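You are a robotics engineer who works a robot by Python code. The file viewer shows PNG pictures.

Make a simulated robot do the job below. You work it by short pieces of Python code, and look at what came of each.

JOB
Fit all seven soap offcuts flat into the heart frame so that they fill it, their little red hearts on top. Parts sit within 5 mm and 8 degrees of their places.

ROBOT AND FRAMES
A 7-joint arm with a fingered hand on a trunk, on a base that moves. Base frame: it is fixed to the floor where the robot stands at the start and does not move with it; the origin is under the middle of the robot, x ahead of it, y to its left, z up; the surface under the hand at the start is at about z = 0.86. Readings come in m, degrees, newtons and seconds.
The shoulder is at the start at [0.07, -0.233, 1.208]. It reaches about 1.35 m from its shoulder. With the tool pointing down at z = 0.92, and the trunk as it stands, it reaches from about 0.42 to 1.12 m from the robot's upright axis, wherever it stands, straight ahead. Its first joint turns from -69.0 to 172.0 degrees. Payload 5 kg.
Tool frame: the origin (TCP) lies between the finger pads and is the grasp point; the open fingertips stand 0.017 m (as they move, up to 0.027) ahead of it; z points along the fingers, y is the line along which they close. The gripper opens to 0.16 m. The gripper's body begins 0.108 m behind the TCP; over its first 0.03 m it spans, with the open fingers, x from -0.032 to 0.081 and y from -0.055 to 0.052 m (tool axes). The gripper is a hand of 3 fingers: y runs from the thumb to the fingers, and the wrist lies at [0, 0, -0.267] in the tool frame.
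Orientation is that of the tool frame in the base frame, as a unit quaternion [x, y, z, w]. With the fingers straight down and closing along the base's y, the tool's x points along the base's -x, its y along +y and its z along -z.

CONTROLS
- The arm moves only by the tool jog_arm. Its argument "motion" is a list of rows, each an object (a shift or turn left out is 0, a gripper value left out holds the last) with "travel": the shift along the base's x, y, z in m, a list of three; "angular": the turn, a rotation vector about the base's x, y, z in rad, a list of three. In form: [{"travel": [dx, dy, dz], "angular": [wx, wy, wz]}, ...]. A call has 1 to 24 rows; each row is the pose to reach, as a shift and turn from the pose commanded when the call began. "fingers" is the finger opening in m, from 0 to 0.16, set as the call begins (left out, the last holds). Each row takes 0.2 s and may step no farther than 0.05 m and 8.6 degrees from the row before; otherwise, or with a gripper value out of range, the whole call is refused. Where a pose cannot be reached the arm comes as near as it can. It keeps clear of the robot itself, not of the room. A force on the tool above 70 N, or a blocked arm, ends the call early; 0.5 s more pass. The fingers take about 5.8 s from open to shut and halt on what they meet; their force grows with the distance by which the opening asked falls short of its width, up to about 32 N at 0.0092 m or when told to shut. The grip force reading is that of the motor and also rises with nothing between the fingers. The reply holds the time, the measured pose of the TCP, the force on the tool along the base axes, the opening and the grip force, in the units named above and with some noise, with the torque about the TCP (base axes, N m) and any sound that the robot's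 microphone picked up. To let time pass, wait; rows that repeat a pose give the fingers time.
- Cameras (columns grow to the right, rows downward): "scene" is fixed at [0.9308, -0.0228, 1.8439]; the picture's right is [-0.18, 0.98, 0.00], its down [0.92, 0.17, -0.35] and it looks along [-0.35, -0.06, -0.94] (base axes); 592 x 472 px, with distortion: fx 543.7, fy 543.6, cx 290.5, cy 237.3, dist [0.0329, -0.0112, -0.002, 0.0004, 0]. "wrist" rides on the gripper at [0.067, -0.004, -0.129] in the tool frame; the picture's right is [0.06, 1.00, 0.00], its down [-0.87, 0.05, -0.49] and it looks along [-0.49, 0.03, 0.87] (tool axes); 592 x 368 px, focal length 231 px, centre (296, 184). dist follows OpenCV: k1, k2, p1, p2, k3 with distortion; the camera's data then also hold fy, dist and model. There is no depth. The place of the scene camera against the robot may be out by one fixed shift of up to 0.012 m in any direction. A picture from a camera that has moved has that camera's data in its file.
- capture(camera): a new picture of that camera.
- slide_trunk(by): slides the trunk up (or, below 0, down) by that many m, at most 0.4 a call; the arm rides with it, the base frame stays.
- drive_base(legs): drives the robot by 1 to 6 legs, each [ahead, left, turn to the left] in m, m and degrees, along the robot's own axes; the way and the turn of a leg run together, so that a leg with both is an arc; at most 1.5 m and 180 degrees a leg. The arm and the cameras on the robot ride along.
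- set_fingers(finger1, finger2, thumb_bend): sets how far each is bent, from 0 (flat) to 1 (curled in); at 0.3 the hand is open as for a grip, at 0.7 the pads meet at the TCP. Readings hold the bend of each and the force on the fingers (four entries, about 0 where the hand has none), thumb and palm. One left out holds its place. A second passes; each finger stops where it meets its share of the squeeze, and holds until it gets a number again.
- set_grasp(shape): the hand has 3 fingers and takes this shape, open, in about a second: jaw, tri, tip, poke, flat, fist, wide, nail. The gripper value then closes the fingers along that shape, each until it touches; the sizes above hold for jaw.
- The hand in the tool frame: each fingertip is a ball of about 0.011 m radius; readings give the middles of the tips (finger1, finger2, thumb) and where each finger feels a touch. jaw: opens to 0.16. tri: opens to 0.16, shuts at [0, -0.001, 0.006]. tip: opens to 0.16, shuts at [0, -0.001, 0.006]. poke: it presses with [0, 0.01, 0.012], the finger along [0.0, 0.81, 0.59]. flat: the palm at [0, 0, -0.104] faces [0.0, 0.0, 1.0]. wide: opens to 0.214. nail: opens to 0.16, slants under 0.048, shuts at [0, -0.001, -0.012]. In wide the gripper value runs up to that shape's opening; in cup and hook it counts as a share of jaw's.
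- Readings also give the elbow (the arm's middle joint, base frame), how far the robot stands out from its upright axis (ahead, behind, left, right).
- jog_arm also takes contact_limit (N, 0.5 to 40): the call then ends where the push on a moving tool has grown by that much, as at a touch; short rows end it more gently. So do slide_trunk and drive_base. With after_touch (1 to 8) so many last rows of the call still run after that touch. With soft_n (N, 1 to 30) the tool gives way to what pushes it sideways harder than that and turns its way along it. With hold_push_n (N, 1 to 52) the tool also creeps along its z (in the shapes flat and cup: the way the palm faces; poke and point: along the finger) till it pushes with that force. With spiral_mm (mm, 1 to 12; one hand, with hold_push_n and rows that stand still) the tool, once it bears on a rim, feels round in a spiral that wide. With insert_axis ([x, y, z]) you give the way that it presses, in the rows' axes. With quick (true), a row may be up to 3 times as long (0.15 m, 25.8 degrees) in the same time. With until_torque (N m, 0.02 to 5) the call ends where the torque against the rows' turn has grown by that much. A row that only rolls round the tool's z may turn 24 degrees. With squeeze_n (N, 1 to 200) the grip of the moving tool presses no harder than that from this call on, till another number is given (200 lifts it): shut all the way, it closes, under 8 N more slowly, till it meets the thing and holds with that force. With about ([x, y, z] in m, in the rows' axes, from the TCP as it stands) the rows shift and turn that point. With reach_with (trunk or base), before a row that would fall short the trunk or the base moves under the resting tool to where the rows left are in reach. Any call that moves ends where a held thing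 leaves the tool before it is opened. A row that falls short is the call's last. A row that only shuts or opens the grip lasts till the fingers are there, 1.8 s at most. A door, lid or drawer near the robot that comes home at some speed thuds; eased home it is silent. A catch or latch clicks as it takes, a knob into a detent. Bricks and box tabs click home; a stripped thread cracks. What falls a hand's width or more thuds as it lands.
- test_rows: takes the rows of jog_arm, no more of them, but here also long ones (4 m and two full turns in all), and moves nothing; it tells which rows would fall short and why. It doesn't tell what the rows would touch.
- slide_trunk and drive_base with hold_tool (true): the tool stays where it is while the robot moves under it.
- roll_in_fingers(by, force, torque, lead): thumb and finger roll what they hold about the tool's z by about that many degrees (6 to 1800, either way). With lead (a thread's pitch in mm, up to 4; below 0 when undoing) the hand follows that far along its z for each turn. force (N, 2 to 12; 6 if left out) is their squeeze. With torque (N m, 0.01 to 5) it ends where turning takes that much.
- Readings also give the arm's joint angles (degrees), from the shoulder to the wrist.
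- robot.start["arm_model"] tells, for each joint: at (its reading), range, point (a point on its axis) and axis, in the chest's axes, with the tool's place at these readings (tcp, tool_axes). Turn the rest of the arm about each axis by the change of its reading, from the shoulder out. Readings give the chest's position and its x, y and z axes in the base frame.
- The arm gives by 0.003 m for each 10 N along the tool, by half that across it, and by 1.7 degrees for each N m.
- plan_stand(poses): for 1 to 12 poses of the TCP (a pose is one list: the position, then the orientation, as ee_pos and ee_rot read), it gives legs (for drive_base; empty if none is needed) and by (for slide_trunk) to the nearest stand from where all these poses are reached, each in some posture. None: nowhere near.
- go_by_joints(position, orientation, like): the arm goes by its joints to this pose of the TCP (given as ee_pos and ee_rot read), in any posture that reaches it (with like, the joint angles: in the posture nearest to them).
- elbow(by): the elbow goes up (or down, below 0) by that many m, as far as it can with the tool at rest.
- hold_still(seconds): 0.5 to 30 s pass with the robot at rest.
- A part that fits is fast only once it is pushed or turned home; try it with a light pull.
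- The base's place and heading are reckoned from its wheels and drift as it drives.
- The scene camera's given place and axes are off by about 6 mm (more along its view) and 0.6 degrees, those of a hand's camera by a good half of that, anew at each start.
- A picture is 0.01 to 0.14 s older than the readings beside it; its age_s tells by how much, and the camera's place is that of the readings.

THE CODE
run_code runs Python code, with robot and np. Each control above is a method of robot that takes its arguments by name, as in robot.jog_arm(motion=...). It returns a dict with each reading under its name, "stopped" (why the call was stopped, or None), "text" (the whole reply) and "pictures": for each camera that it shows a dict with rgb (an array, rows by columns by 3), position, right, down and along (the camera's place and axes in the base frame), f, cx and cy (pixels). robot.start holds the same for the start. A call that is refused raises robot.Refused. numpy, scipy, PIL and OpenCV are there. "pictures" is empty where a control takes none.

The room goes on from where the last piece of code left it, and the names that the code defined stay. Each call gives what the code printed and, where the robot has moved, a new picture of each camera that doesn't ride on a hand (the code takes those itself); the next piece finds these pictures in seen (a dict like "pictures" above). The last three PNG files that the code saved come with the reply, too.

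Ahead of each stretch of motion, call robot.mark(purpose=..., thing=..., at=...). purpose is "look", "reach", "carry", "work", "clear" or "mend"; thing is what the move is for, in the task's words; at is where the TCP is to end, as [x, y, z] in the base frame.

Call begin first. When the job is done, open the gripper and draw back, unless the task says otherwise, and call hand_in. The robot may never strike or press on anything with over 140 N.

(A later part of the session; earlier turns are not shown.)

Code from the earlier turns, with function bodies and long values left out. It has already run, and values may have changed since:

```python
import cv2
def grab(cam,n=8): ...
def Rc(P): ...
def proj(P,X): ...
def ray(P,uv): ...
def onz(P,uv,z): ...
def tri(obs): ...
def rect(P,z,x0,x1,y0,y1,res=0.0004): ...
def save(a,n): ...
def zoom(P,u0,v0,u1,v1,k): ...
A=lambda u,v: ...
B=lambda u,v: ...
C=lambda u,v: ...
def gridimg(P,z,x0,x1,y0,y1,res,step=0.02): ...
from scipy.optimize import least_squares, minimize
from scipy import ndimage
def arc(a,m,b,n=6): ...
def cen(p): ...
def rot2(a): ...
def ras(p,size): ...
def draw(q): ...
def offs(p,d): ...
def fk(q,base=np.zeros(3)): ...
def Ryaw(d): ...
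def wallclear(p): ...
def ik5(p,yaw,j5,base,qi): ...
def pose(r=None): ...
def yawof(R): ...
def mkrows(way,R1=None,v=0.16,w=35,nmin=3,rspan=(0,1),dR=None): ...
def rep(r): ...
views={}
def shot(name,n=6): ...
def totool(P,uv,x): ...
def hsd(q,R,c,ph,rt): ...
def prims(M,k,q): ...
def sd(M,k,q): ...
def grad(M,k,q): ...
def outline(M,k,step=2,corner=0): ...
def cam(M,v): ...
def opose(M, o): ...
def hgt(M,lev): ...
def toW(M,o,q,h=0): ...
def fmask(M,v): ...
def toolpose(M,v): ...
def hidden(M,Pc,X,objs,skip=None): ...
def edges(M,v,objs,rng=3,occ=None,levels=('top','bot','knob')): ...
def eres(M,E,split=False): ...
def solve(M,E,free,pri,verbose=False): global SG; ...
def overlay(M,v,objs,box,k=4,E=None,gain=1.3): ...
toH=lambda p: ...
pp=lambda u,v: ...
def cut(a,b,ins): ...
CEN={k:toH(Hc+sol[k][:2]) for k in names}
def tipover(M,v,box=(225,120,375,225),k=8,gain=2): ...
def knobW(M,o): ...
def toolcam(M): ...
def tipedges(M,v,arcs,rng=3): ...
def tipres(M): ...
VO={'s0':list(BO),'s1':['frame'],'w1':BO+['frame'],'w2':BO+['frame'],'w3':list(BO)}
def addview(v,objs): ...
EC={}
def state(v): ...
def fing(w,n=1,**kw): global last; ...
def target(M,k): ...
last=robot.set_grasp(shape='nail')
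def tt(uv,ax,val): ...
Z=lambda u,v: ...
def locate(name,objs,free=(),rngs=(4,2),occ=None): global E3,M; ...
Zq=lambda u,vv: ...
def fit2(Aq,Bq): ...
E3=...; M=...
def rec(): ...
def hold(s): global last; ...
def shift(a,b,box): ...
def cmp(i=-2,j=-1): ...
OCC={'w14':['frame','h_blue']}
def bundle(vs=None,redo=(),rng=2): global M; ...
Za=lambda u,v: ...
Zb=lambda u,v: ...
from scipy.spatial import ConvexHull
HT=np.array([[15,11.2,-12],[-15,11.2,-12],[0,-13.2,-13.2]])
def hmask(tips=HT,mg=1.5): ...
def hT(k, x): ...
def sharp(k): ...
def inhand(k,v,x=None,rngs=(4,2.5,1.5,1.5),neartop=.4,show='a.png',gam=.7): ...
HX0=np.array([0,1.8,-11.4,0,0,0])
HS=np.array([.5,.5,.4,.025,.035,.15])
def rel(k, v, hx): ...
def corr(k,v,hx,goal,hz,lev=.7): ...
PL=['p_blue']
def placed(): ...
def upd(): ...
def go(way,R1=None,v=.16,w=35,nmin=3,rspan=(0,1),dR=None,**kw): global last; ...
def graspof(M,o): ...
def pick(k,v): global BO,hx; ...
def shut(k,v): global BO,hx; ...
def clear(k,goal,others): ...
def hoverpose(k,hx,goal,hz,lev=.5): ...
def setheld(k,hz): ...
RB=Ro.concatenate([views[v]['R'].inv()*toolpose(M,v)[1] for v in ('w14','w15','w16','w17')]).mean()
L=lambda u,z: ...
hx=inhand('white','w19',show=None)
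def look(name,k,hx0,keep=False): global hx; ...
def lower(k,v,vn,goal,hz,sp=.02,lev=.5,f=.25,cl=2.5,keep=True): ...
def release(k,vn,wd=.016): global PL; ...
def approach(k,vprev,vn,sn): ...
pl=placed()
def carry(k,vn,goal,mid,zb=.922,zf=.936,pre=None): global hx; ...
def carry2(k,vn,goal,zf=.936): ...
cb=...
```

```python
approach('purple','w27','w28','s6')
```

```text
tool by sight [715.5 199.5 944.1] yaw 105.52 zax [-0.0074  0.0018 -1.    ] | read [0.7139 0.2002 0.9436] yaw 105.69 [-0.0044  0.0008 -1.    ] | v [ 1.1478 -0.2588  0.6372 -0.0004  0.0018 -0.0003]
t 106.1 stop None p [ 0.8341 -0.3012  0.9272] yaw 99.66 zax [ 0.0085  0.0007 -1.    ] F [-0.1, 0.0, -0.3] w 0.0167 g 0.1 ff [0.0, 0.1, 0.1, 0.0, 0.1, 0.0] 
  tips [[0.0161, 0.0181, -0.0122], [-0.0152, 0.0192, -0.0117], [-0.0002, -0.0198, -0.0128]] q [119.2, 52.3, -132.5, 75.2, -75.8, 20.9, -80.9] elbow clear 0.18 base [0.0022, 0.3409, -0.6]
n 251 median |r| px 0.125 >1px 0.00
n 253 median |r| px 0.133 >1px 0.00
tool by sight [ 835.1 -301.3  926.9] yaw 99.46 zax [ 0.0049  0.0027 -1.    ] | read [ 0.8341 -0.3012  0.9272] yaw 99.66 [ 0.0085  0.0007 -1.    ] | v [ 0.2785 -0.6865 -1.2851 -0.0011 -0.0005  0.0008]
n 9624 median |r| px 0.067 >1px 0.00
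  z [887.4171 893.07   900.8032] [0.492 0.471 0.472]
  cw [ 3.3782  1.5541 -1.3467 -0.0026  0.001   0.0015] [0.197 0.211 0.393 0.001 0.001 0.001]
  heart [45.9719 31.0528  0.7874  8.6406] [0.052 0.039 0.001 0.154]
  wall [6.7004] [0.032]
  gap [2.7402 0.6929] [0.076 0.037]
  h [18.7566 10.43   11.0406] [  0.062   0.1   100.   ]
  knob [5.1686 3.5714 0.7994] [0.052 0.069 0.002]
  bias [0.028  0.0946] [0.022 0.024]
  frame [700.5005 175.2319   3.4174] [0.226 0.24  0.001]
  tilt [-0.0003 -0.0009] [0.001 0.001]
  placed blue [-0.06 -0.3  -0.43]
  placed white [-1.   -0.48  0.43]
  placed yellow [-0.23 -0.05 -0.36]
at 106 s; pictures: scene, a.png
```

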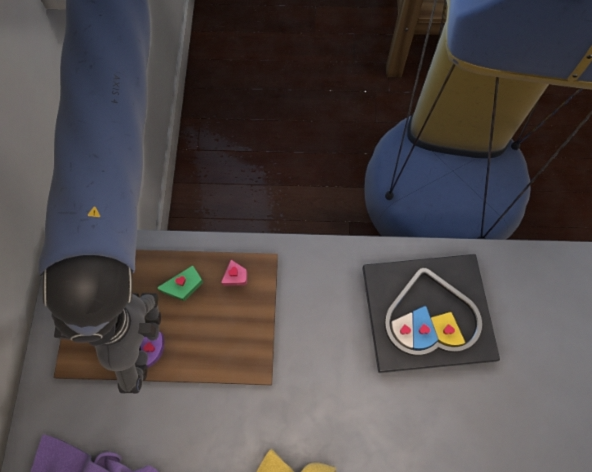

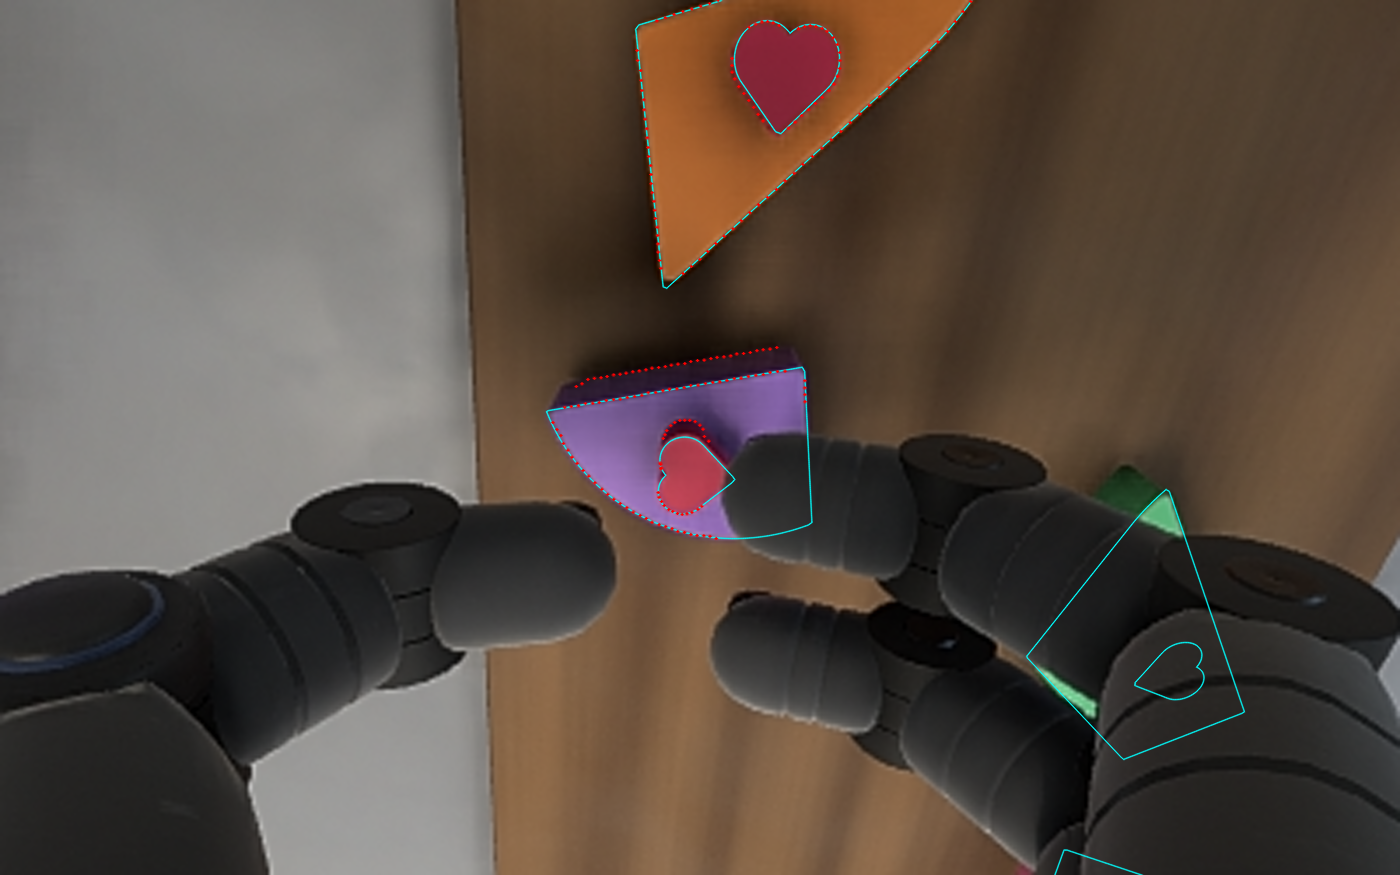

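```python
pick('purple','w28')
pl=placed()
for gl in ([0,0,0],[2,.3,0],[2,.7,0],[1.2,.3,0],[-.6,0,0]): print(gl,clear('purple',np.array(gl),pl))
```

```text
tool by sight [ 835.2 -301.   926.7] yaw 99.48 zax [ 0.0049  0.0021 -1.    ] | read [ 0.8341 -0.3012  0.9272] yaw 99.66 [ 0.0085  0.0007 -1.    ] | v [ 0.1619 -0.461  -1.0169 -0.0006 -0.0002  0.0006]
d [-0.00022189 -0.00038072 -0.04163373]
t 108.9 stop None p [ 0.8342 -0.3018  0.8873] yaw 99.66 zax [ 0.0087 -0.0021 -1.    ] F [-0.7, 0.9, 1.1] w 0.0167 g 0.0 ff [0.7, 1.1, 0.0, 0.0, 0.1, 0.0] 
  tips [[0.0161, 0.0181, -0.0122], [-0.015, 0.0177, -0.0118], [-0.0002, -0.0198, -0.0128]] q [116.0, 52.8, -132.0, 75.4, -73.1, 19.4, -80.1] elbow clear 0.18 base [0.0022, 0.3409, -0.6]
[[0.0152, 0.0186, -0.0018], [-0.0153, 0.0185, -0.0016], None]
n 184 median |r| px 0.100 >1px 0.00
n 181 median |r| px 0.106 >1px 0.00
tool by sight [ 835.1 -301.6  886.4] yaw 99.59 zax [ 0.0063  0.0014 -1.    ] | read [ 0.8342 -0.3018  0.8873] yaw 99.66 [ 0.0087 -0.0021 -1.    ] | v [-0.444  -0.4309 -0.0453 -0.0007 -0.0001  0.0003]
grasp error [ 0.2 -0.2 -1.2]
t 110.4 stop None p [ 0.8338 -0.3017  0.8869] yaw 99.98 zax [ 0.0056  0.0005 -1.    ] F [0.6, 0.0, 1.3] w 0.0039 g 3.0 ff [1.5, 1.2, 0.1, 0.0, 2.5, 0.0] 
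  tips [[0.0149, 0.0103, -0.0126], [-0.0156, 0.0118, -0.0123], [0.0, -0.0156, -0.0133]] q [115.9, 52.6, -132.0, 75.1, -73.3, 19.7, -80.5] elbow clear 0.18 base [0.0022, 0.3409, -0.6]
  touch [[0.0121, 0.008, -0.0064], [-0.0122, 0.0082, -0.0066], [-0.0004, -0.0072, -0.0091]]
in hand [ -0.28   1.18 -11.66] [0.95 0.09 0.3 ] +- [0.23 0.26 0.36] [1.03 0.49 0.46] n 105 med 0.15
t 111.3 stop None p [ 0.8322 -0.3013  0.8952] yaw 99.98 zax [ 0.0056  0.0005 -1.    ] F [-0.3, 0.0, 0.2] w 0.0031 g 3.1 ff [0.7, 0.7, 0.0, 0.1, 1.3, 0.0] 
  tips [[0.0149, 0.0103, -0.0126], [-0.0156, 0.0118, -0.0123], [-0.0003, -0.0132, -0.0138]] q [116.6, 52.7, -131.9, 75.2, -74.1, 19.8, -80.8] elbow clear 0.18 base [0.0022, 0.3409, -0.5]
[[0.0071, 0.0046, -0.0114], [-0.0077, 0.0038, -0.0107], [0.0002, -0.0049, -0.0113]]
in hand [ -0.19   1.26 -11.41] [1.36 0.46 0.44] +- [0.22 0.22 0.33] [0.97 0.5  0.43] n 117 med 0.20
  placed blue [-0.06 -0.3  -0.43]
  placed white [-1.   -0.48  0.43]
  placed yellow [-0.23 -0.05 -0.36]
[0, 0, 0] {'wall': 0.99, 'yellow': 1.21}
[2, 0.3, 0] {'wall': 0.27, 'yellow': 1.37}
[2, 0.7, 0] {'wall': 0.62, 'yellow': 0.99}
[1.2, 0.3, 0] {'wall': 0.67, 'yellow': 1.19}
[-0.6, 0, 0] {'wall': 0.43, 'yellow': 1.07}
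at 111 s; pictures: scene, b.png, a.png
```

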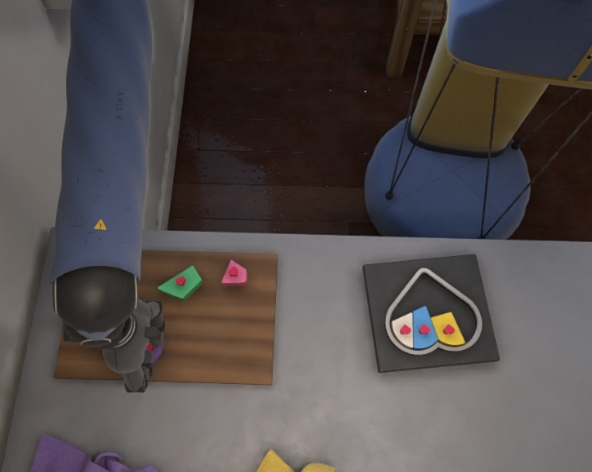

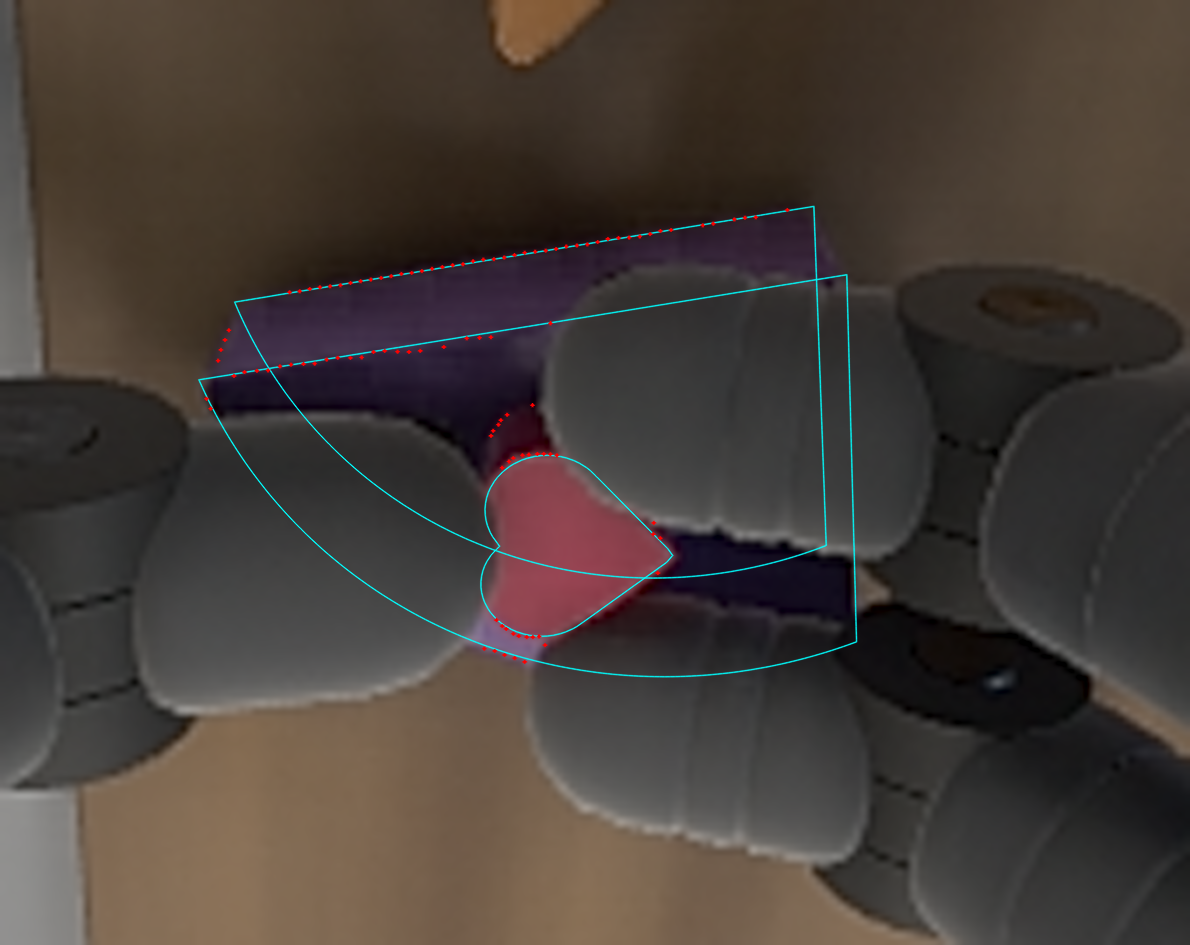

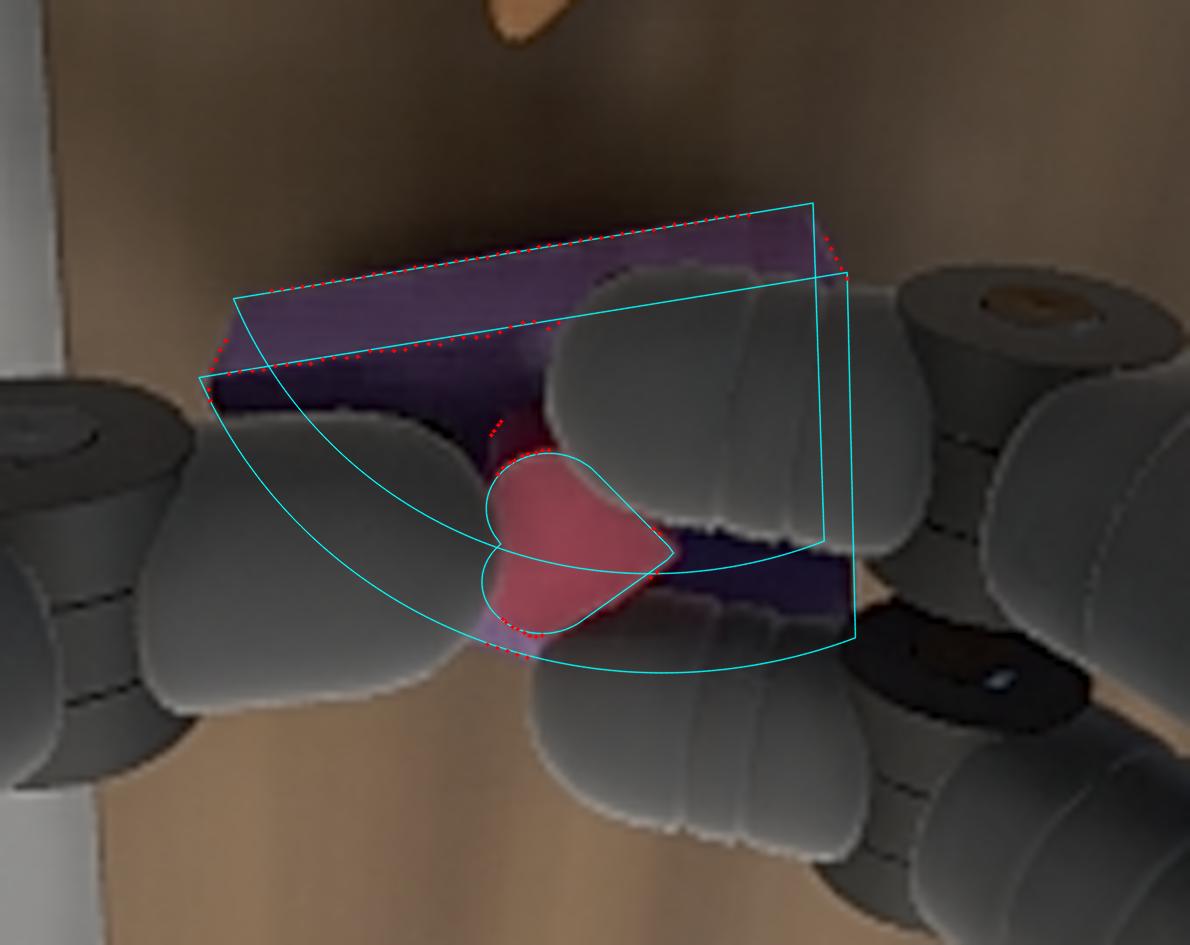

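```python
carry('purple','w29',[.4,-.1,0],[.772,-.045],zb=.903)
```

```text
t 116.4 stop None p [ 0.7738 -0.0459  0.9027] yaw 102.75 zax [-0.0041 -0.0019 -1.    ] F [-0.2, -0.7, -0.8] w 0.0031 g 2.3 ff [0.8, 1.0, 0.0, 0.1, 1.5, 0.0] 
  tips [[0.0149, 0.0103, -0.0126], [-0.0148, 0.0104, -0.0121], [0.0003, -0.0146, -0.0134]] q [116.7, 47.7, -123.7, 101.1, -73.9, 14.5, -53.0] elbow clear 0.21 base [0.0022, 0.3409, -0.5]
[[0.0069, 0.0045, -0.0103], [-0.0074, 0.0041, -0.011], [-0.0004, -0.0037, -0.0112]]
in hand [ -0.09   1.28 -11.41] [ 0.09 -1.15  1.48] +- [0.22 0.22 0.35] [0.95 0.48 0.43] n 105 med 0.11
t 121.8 stop None p [0.6945 0.231  0.9223] yaw 107.73 zax [ 0.0094 -0.0143 -0.9999] F [0.2, 0.2, 0.3] w 0.0021 g 2.2 ff [1.1, 1.1, 0.0, 0.0, 2.0, 0.0] 
  tips [[0.0155, 0.0097, -0.0118], [-0.0148, 0.0104, -0.0121], [-0.0001, -0.0144, -0.0124]] q [116.6, 28.6, -116.7, 114.1, -69.5, 14.8, -25.3] elbow clear 0.35 base [0.0022, 0.3409, -0.5]
[[0.0079, 0.0052, -0.0108], [-0.0082, 0.0043, -0.0117], [-0.0009, -0.0042, -0.0106]]
n 313 median |r| px 0.110 >1px 0.00
n 351 median |r| px 0.119 >1px 0.00
tool by sight [696.8 231.2 924. ] yaw 107.51 zax [ 0.0064 -0.0127 -0.9999] | read [0.6945 0.231  0.9223] yaw 107.73 [ 0.0094 -0.0143 -0.9999] | v [-0.9959  0.4369  0.9943 -0.0015  0.0012  0.0022]
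in hand [  0.03   1.34 -11.51] [0.51 2.13 0.39] +- [0.24 0.23 0.36] [0.97 0.53 0.42] n 117 med 0.17
purple bottom off (a,b) [-0.38  1.68] above floor 24.21 tilt/yaw deg [2.9  0.64 1.31]
at 122 s; pictures: scene, a.png, b.png
```

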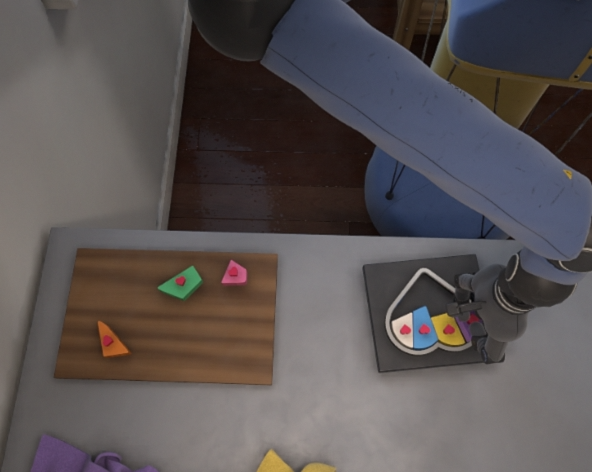

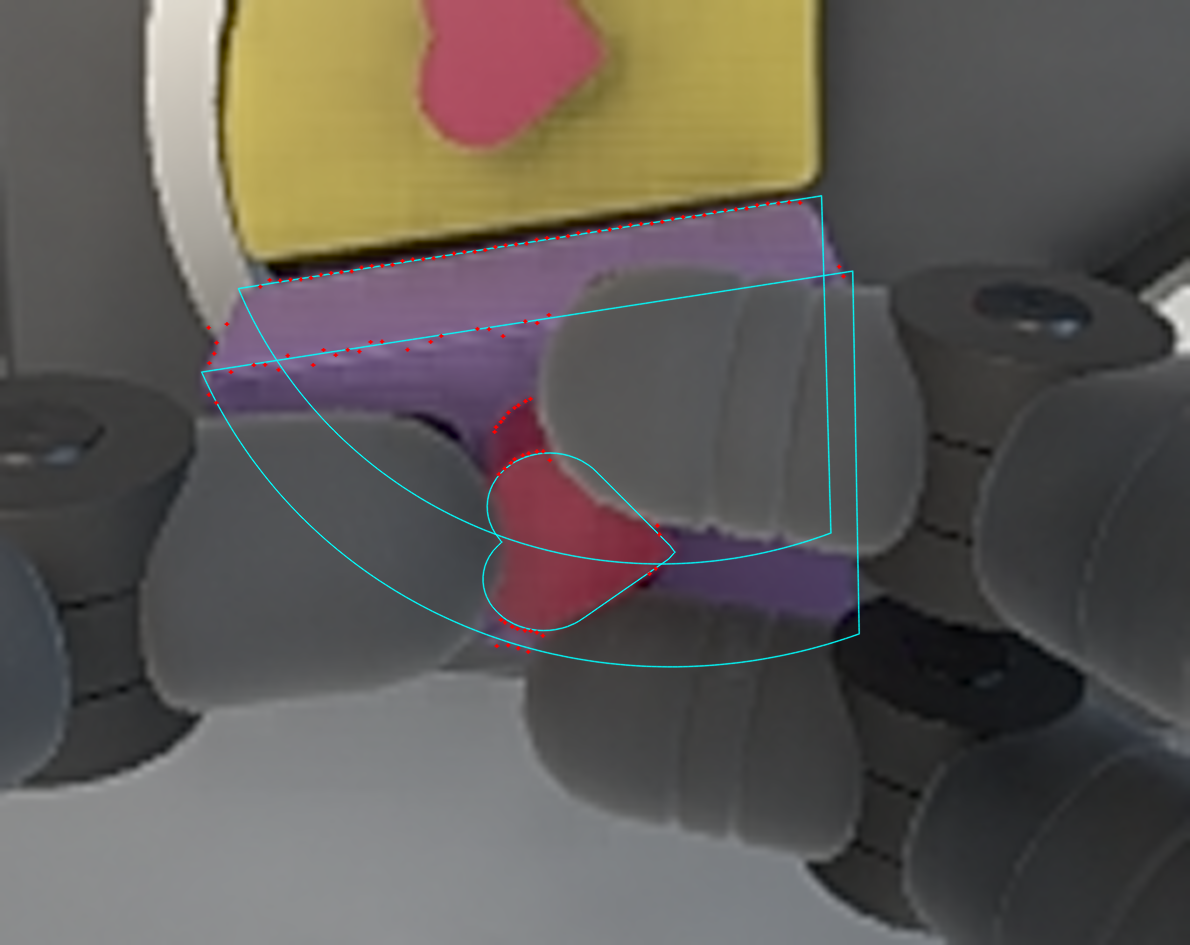

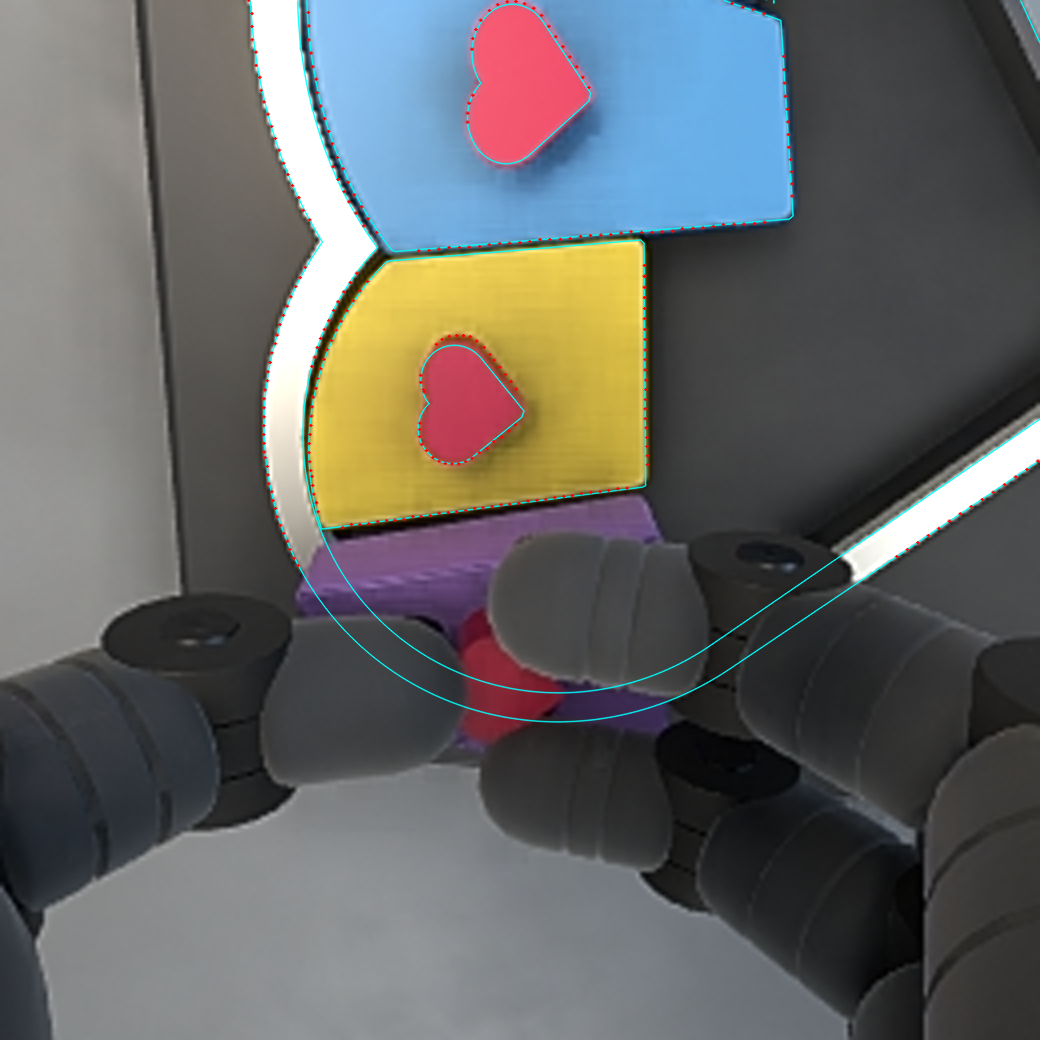

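```python
cb,rv,_=lower('purple','w29','w30',[.4,-.1,0],20.5,sp=.008,lev=.85,f=.6,keep=False)
print(clear('purple',np.r_[cb[:2]-CEN['purple'],np.degrees(rv[2])],pl))
```

```text
purple bottom off (a,b) [-0.38  1.68] above floor 24.21 tilt/yaw deg [2.9  0.64 1.31]
t 122.8 stop None p [0.695  0.2318 0.9214] yaw 106.51 zax [-0.0093  0.0244 -0.9997] F [1.1, -0.2, -0.4] w 0.0021 g 3.2 ff [1.0, 1.1, 0.0, 0.1, 2.0, 0.0] 
  tips [[0.0155, 0.0097, -0.0118], [-0.0148, 0.0104, -0.0121], [-0.0001, -0.0144, -0.0124]] q [115.8, 30.0, -116.2, 113.8, -68.4, 15.7, -25.2] elbow clear 0.34 base [0.0022, 0.3409, -0.5]
[[0.0081, 0.0048, -0.0123], [-0.0076, 0.0043, -0.0117], [-0.0001, -0.0044, -0.0105]]
n 353 median |r| px 0.105 >1px 0.00
n 354 median |r| px 0.126 >1px 0.00
tool by sight [697.  231.7 920.7] yaw 106.35 zax [-0.0134  0.0255 -0.9996] | read [0.695  0.2318 0.9214] yaw 106.51 [-0.0093  0.0244 -0.9997] | v [-0.1873 -0.2469 -0.5713 -0.0005  0.0011  0.0013]
in hand [  0.35   1.27 -11.41] [1.59 5.69 0.64] +- [0.24 0.26 0.37] [1.11 0.57 0.5 ] n 108 med 0.16
purple bottom off (a,b) [-1.18  2.46] above floor 20.75 tilt/yaw deg [ 4.04  1.23 -0.11]
{'wall': 0.68, 'yellow': -1.4}
at 123 s; pictures: scene, a.png
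```

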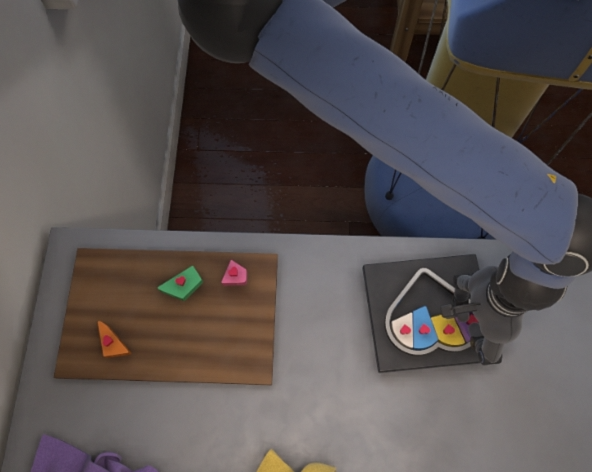

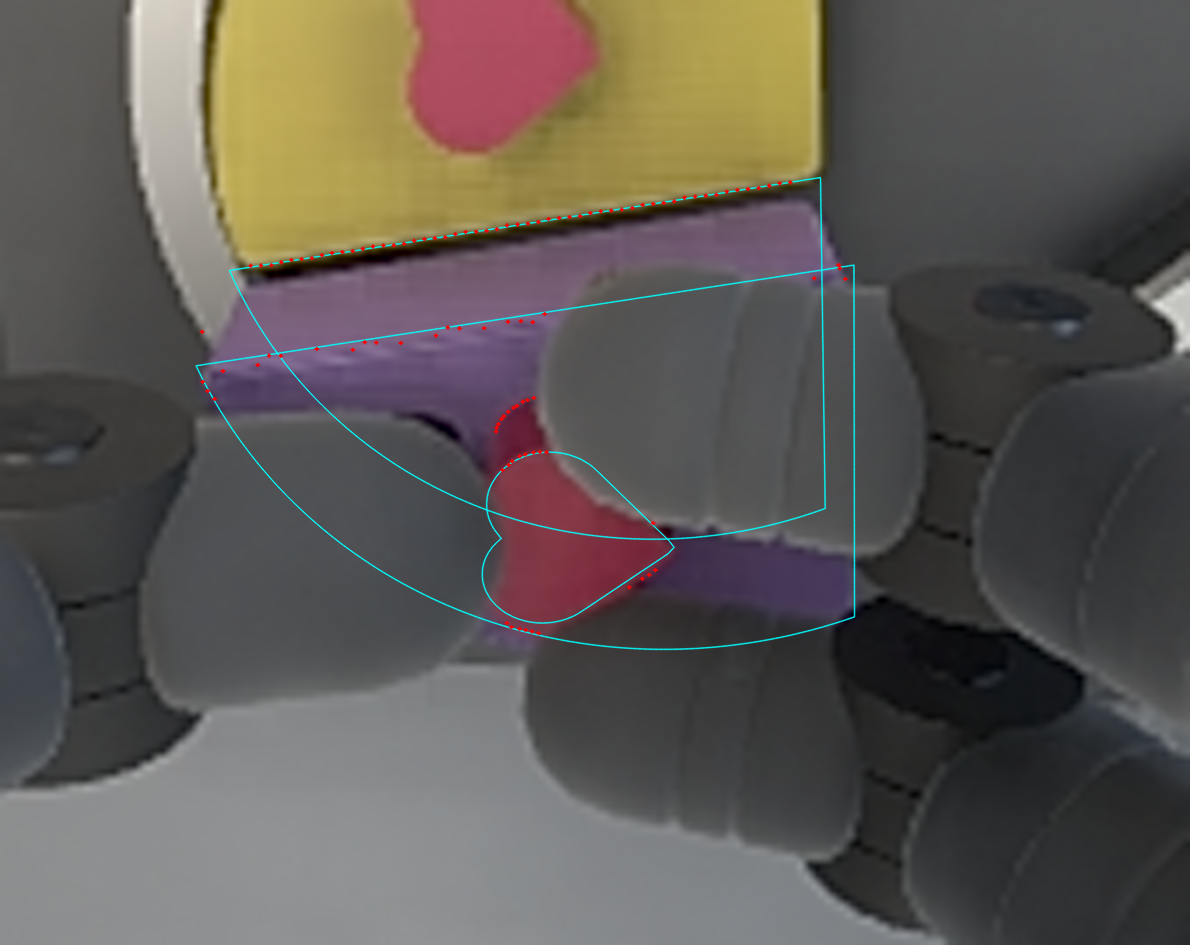

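```python
hx=inhand('purple','w29',np.r_[.03,1.34,-11.51,np.radians([.51,2.13,.39])],rngs=(1.2,1.2),show=None)
h2=inhand('purple','w30',hx,rngs=(1,1))
for h in (hx,h2):
    cb,rv,_=rel('purple','w30',h);print(clear('purple',np.r_[cb[:2]-CEN['purple'],np.degrees(rv[2])],pl))
```

```text
in hand [  0.04   1.38 -11.52] [0.18 2.19 0.25] +- [0.24 0.24 0.36] [0.9  0.51 0.4 ] n 110 med 0.13
in hand [  0.08   1.38 -11.49] [0.08 2.15 0.18] +- [0.24 0.24 0.36] [0.9  0.51 0.4 ] n 106 med 0.11
purple bottom off (a,b) [-0.32  0.4 ] above floor 21.09 tilt/yaw deg [ 0.54 -0.19  0.3 ]
{'wall': 0.71, 'yellow': 0.63}
purple bottom off (a,b) [-0.27  0.43] above floor 21.07 tilt/yaw deg [ 0.51 -0.29  0.37]
{'wall': 0.74, 'yellow': 0.58}
at 123 s; pictures: a.png
```

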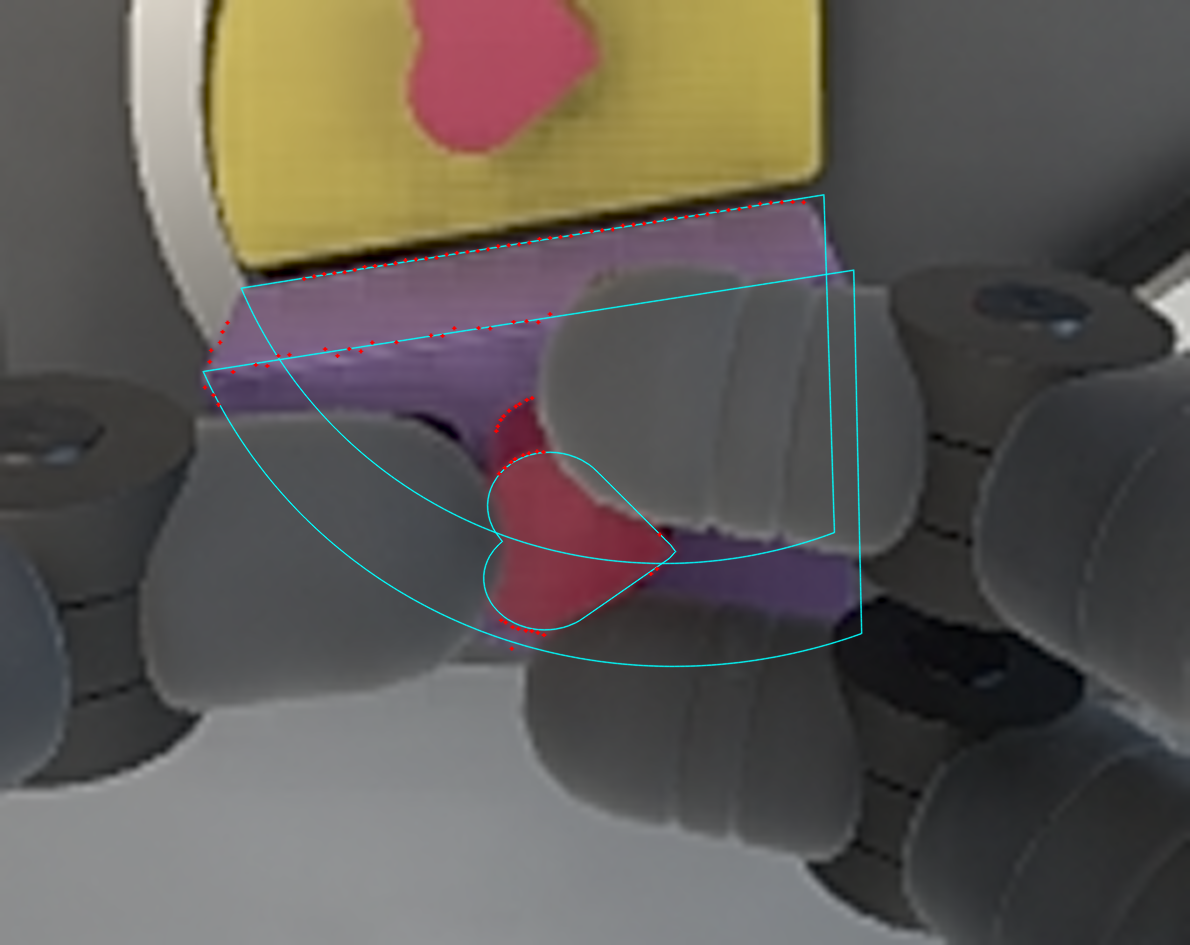

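```python
def look(name,k,hx0,keep=False,rngs=None):
    global hx
    locate(name,['frame']+PL,rngs=(3,2),occ=['frame','h_'+k]+PL);OCC[name]=['frame','h_'+k]+PL
    h2=inhand(k,name,hx0,rngs=rngs or ((1,1) if keep else (2.5,1.5,1.2,1.2)))
    if not keep: hx=h2
    out=rel(k,name,hx)
    VO[name]=['frame'];EC[name]=edges(M,name,VO[name],2,OCC[name]);return out
cb,rv,_=lower('purple','w30','w31',[.1,-.2,0],3.5,sp=.015,lev=0,f=.05)
if cb[2]+M['h'][2]<5 and not last['stopped'] and max(last['finger forces'])<3:
    cb,rv,_=lower('purple','w31','w32',[-.5,0,0],0.1,sp=.01,lev=0,f=.6)
    if cb[2]+M['h'][2]<1.2: release('purple','w33')
```

```text
purple bottom off (a,b) [-0.32  0.4 ] above floor 21.09 tilt/yaw deg [ 0.54 -0.19  0.3 ]
t 124.7 stop stopped in row 7: the force on the tool changed by as much as was asked; the commanded pose now lies on the row's line, as far along as the tool got p [0.6959 0.2327 0.9108] yaw 105.94 zax [-0.0095  0.0272 -0.9996] F [-0.3, -1.4, -0.5] w 0.0015 g 3.0 ff [1.5, 2.0, 0.1, 0.0, 2.5, 0.0] 
  tips [[0.0155, 0.0097, -0.0118], [-0.0149, 0.0101, -0.0127], [-0.0001, -0.0144, -0.0124]] q [115.3, 29.8, -116.9, 113.8, -67.5, 15.0, -24.5] elbow clear 0.34 base [0.0022, 0.3409, -0.5]
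[[0.0082, 0.0045, -0.0111], [-0.0078, 0.0039, -0.0102], [0.0, -0.004, -0.0111]]
n 304 median |r| px 0.118 >1px 0.00
n 330 median |r| px 0.115 >1px 0.00
tool by sight [696.2 232.5 909.8] yaw 105.89 zax [-0.0151  0.0283 -0.9995] | read [0.6959 0.2327 0.9108] yaw 105.94 [-0.0095  0.0272 -0.9996] | v [-0.9429  0.8948  0.4303 -0.002  -0.0002  0.0016]
in hand [  0.34   1.37 -11.39] [ 0.07  2.06 -0.04] +- [0.23 0.22 0.35] [0.88 0.57 0.46] n 90 med 0.30
purple bottom off (a,b) [ 0.25 -0.7 ] above floor 10.15 tilt/yaw deg [ 0.37 -0.26 -0.16]
at 125 s; pictures: scene, a.png
```

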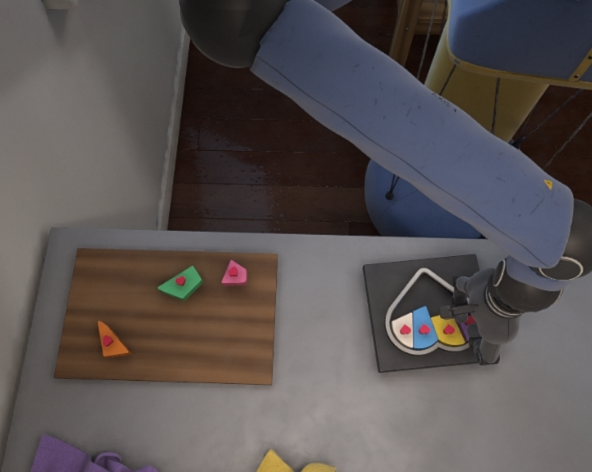

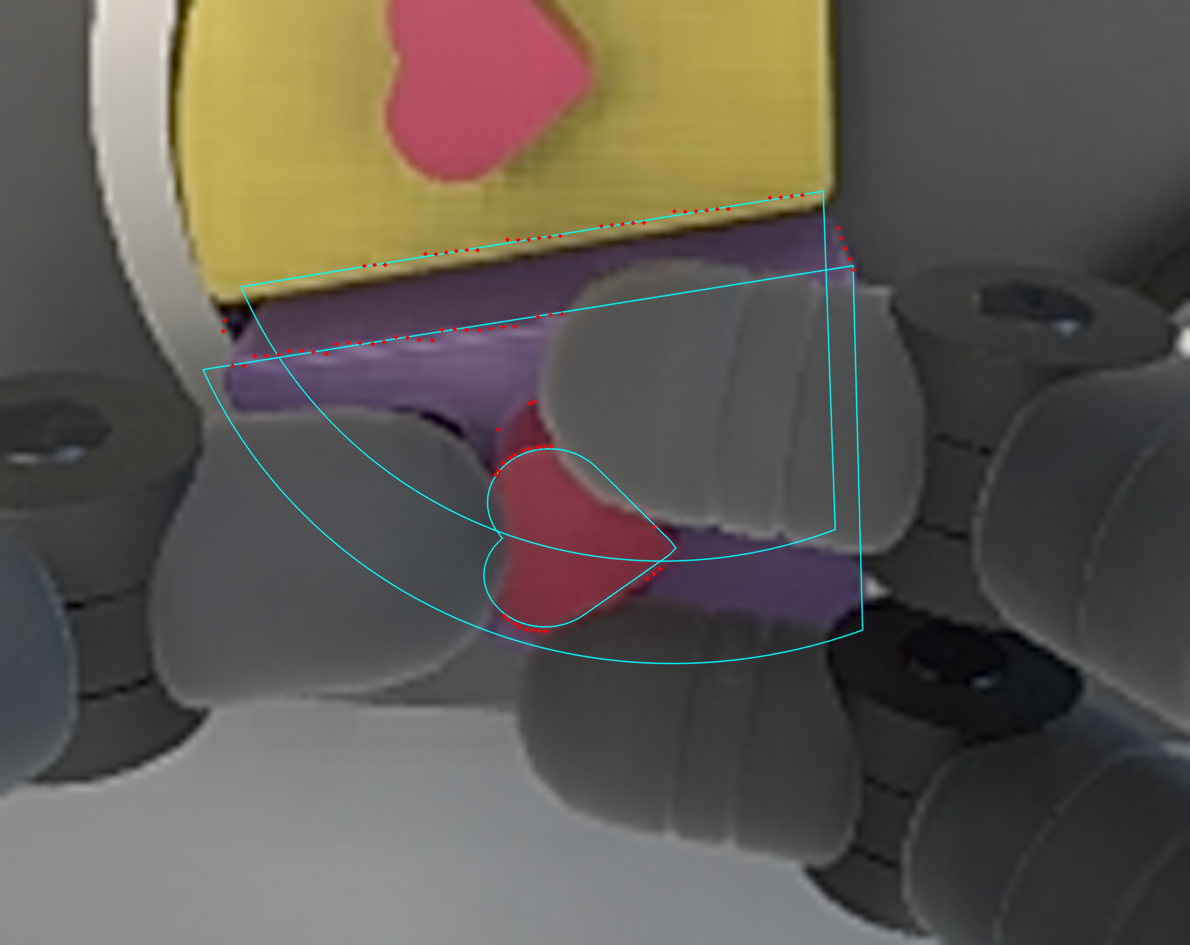

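```python
def inhand(k,v,x=None,rngs=(4,2.5,1.5,1.5),neartop=.4,show='a.png',gam=.7,HS=HS):
    Pc=toolcam(M);im=views[v]['rgb'].astype(np.float32);fm=hmask(HT+[[0,-.7,0],[0,-.7,0],[0,0,0]]);x=HX0.copy() if x is None else x.copy()
    qs=sharp(k);V=np.r_[np.c_[qs,np.zeros(len(qs))],np.c_[qs,np.full(len(qs),-M['h'][0])]]
    q,n=outline(M,k,2,4);qk,nk=outline(M,'k_'+k,1,2)
    for rng in rngs:
        R,t=hT(k,x);c=(Pc['position']-t)@R;pj=lambda X,R=R,t=t:proj(Pc,X@R.T+t)
        hv=ConvexHull(pj(V)).vertices;Vh=V[np.r_[hv,hv[0]]];s=np.r_[0,np.cumsum(np.linalg.norm(np.diff(pj(Vh),axis=0),axis=1))]
        I=lambda ss:np.stack([np.interp(ss%s[-1],s,Vh[:,j]) for j in range(3)],-1);ss=np.arange(0,s[-1],1.5)
        X=I(ss);t1=pj(I(ss+2.5))-pj(X);t0=pj(X)-pj(I(ss-2.5));ok=(t1*t0).sum(1)>.95*6.25;T=(t1+t0)[ok];X=X[ok];Wt=np.ones(len(X))
        f=((c[:2]-q)*n).sum(1)>20;X2=np.c_[q,np.zeros(len(q))][f];T2=pj(X2+np.c_[-n[f,1],n[f,0],0*n[f,0]]*.1)-pj(X2)
        X=np.r_[X,X2];T=np.r_[T,T2];Wt=np.r_[Wt,np.full(len(X2),neartop)]
        hid=np.zeros(len(X),bool)
        for h in np.linspace(0,M['h'][1],4): hid|=sd(M,'k_'+k,X[:,:2]+(c[:2]-X[:,:2])*((h-X[:,2])/(c[2]-X[:,2]))[:,None])<1.5
        if 'v_'+v in M:
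            p_,R_=toolpose(M,v);Xw=R_.apply(X@R.T+t)+p_;hid|=hidden(M,cam(M,v),Xw,['frame']+PL)
        X,T,Wt=X[~hid],T[~hid],Wt[~hid]
        for h,f,w in ((M['h'][1],np.ones(len(qk),bool),.6),(0,((c[:2]-qk)*nk).sum(1)>15,.4)):
            X2=np.c_[qk,np.full(len(qk),h)][f];X=np.r_[X,X2];T=np.r_[T,pj(X2+np.c_[-nk[f,1],nk[f,0],0*nk[f,0]]*.1)-pj(X2)];Wt=np.r_[Wt,np.full(len(X2),w)]
        uv=pj(X);ui=np.round(uv).astype(int);ok=fm[ui[:,1],ui[:,0]]==0;X,T,Wt,uv=X[ok],T[ok],Wt[ok],uv[ok]
        nn=T[:,::-1]*[-1,1];nn/=np.linalg.norm(nn,axis=1)[:,None]
        ts=np.arange(-rng-2,rng+2.01,.1);S=uv[:,None]+nn[:,None]*ts[None,:,None]
        pr=np.mean([np.stack([ndimage.map_coordinates(im[...,ch],[S[...,1]+j*nn[:,None,0],S[...,0]-j*nn[:,None,1]],order=1) for ch in range(3)],-1) for j in (-.8,0,.8)],0)
        g=np.linalg.norm(ndimage.gaussian_filter1d(pr,5,axis=1,order=1)*10,axis=2)
        gw=np.sqrt(g*7)*np.exp(-.5*(ts/rng)**2)*(g>=np.roll(g,1,1))*(g>=np.roll(g,-1,1))*(np.abs(ts)<=rng);j=gw.argmax(1);ok=gw.max(1)>7
        m=(uv+nn*ts[j][:,None])[ok];X,nn,Wt=X[ok],nn[ok],Wt[ok]
        def rs(x):
            R,t=hT(k,x);return ((proj(Pc,X@R.T+t)-m)*nn).sum(1)
        def ff(x):
            r=rs(x);s_=max(.4,rng/4);return np.r_[Wt*np.sign(r)*s_*np.sqrt(np.log1p((r/s_)**2))/.6,(x-HX0)/HS]
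        o=least_squares(ff,x,x_scale=HS);x=o.x
    sg=np.sqrt(np.diag(np.linalg.inv(o.jac.T@o.jac)))
    print('in hand',x[:3].round(2),np.degrees(x[3:]).round(2),'+-',sg[:3].round(2),np.degrees(sg[3:]).round(2),'n',len(X),'med %.2f'%np.median(np.abs(rs(x))))
    if show:
        box=np.array((215,95,385,240));kk=6;img=(255*(zoom(views[v],*box,kk).clip(0,255)/255)**gam).astype(np.uint8).copy();f=lambda uv:np.round(((uv-box[:2]+.5)*kk-.5)*16).astype(np.int32);R,t=hT(k,x);ko=outline(M,'k_'+k,1)[0]
        for Y in (V[:len(qs)],V[len(qs):],np.c_[ko,np.full(len(ko),M['h'][1])]): cv2.polylines(img,[f(proj(Pc,Y@R.T+t))],True,(0,255,255),1,cv2.LINE_AA,4)
        for p in f(m): cv2.circle(img,tuple(int(a) for a in p),24,(255,0,0),-1,cv2.LINE_AA,4)
        save(img,show)
    return x
for rx in (-2,-5):
    x=hx.copy();x[3]=np.radians(rx);x[1]+=.5
    h2=inhand('purple','w31',x,rngs=(2.5,1.5,1.2),HS=HS*[1,1,1,4,2,1]);cb,rv,_=rel('purple','w31',h2);print(clear('purple',np.r_[cb[:2]-CEN['purple'],np.degrees(rv[2])],pl))
save(np.hstack([255*(zoom(views[v],235,120,355,210,6.5).clip(0,255)/255)**.6 for v in ('w30','w31')]),'b.png')
```

```text
in hand [  0.17   1.5  -11.22] [-2.77 -2.56 -0.4 ] +- [0.24 0.24 0.34] [0.94 0.82 0.54] n 63 med 0.20
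purple bottom off (a,b) [ 1.89 -2.89] above floor 10.48 tilt/yaw deg [-4.38 -3.2   0.51]
{'wall': -2.31, 'yellow': 4.25}
in hand [  0.16   1.53 -11.26] [-2.69 -3.08 -0.41] +- [0.24 0.24 0.34] [1.   1.54 1.08] n 55 med 0.20
purple bottom off (a,b) [ 1.89 -3.17] above floor 10.56 tilt/yaw deg [-4.9  -3.13  0.51]
{'wall': -2.55, 'yellow': 4.51}
at 125 s; pictures: a.png, b.png
```

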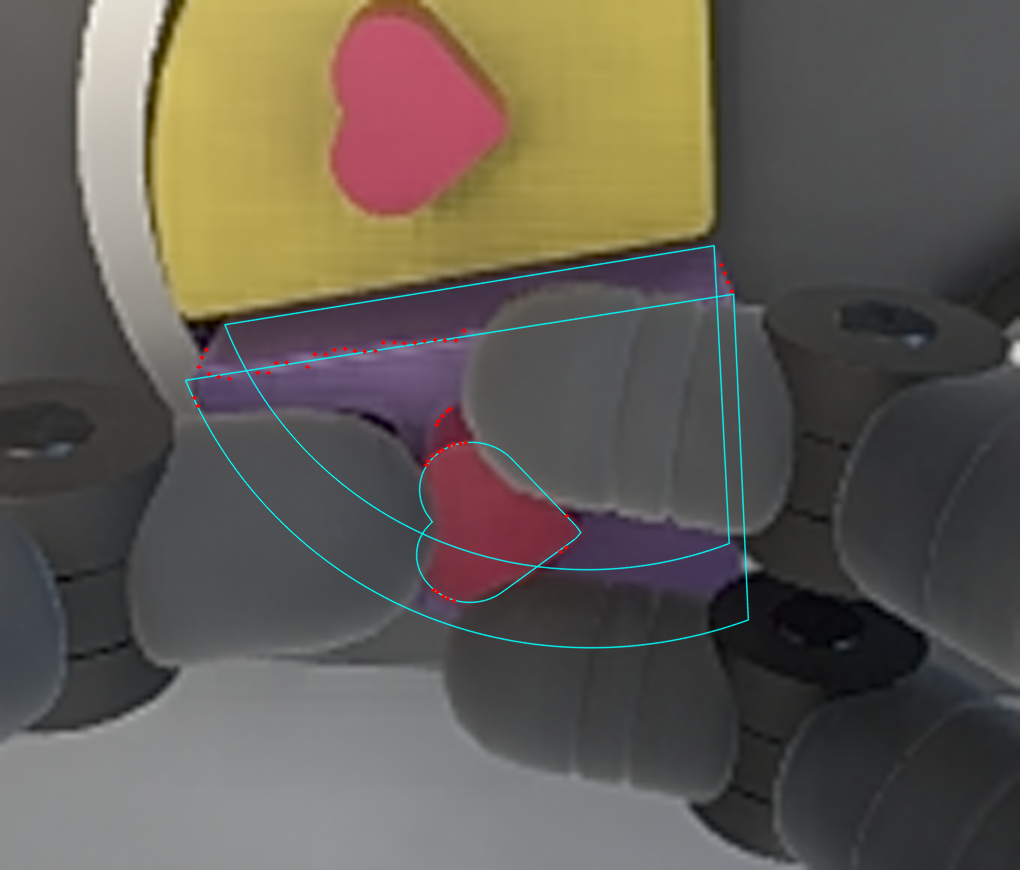

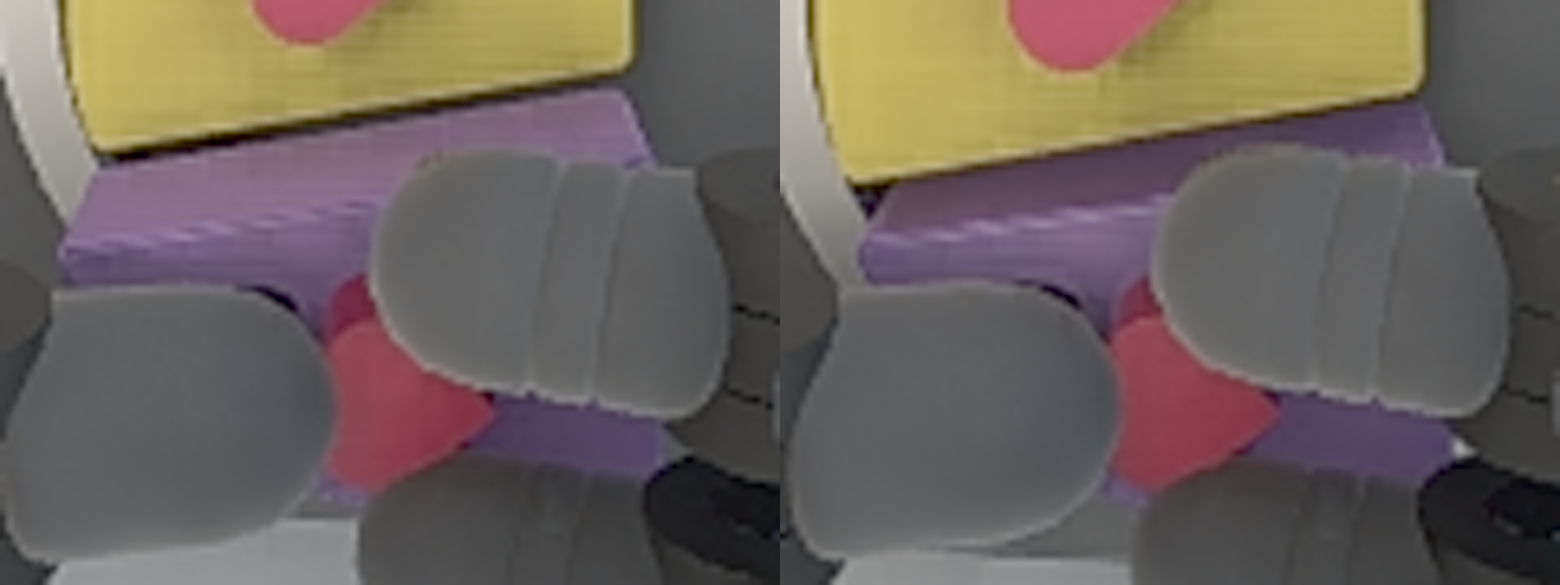

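```python
cb,rv,_=lower('purple','w31','w32',[-.3,.4,0],4.5,sp=.006,lev=0,f=.0)
save(np.hstack([255*(zoom(views[v],235,120,355,210,6.5).clip(0,255)/255)**.6 for v in ('w31','w32')]),'b.png')
```

```text
purple bottom off (a,b) [ 0.25 -0.7 ] above floor 10.15 tilt/yaw deg [ 0.37 -0.26 -0.16]
t 126.4 stop None p [0.6947 0.2318 0.9034] yaw 105.94 zax [-0.0095  0.0272 -0.9996] F [0.2, 0.0, 0.3] w 0.0012 g 3.0 ff [1.6, 1.6, 0.0, 0.1, 2.2, 0.1] 
  tips [[0.0144, 0.0117, -0.0117], [-0.0152, 0.01, -0.012], [-0.0001, -0.0144, -0.0124]] q [114.8, 29.9, -117.1, 113.8, -67.3, 14.5, -24.7] elbow clear 0.34 base [0.0022, 0.3409, -0.6]
[[0.0089, 0.0054, -0.0096], [-0.0084, 0.0047, -0.0108], [0.0001, -0.0043, -0.01]]
n 329 median |r| px 0.132 >1px 0.00
n 327 median |r| px 0.126 >1px 0.00
tool by sight [696.7 231.2 903.7] yaw 105.88 zax [-0.014   0.0275 -0.9995] | read [0.6947 0.2318 0.9034] yaw 105.94 [-0.0095  0.0272 -0.9996] | v [-0.0861  1.0783 -1.2109 -0.0017  0.0017  0.0017]
in hand [  0.26   1.53 -11.24] [-0.12  0.07 -0.09] +- [0.24 0.23 0.36] [1.1  0.91 0.97] n 59 med 0.18
purple bottom off (a,b) [0.03 0.67] above floor 4.07 tilt/yaw deg [ 0.43 -0.21 -0.17]
at 126 s; pictures: scene, a.png, b.png
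```

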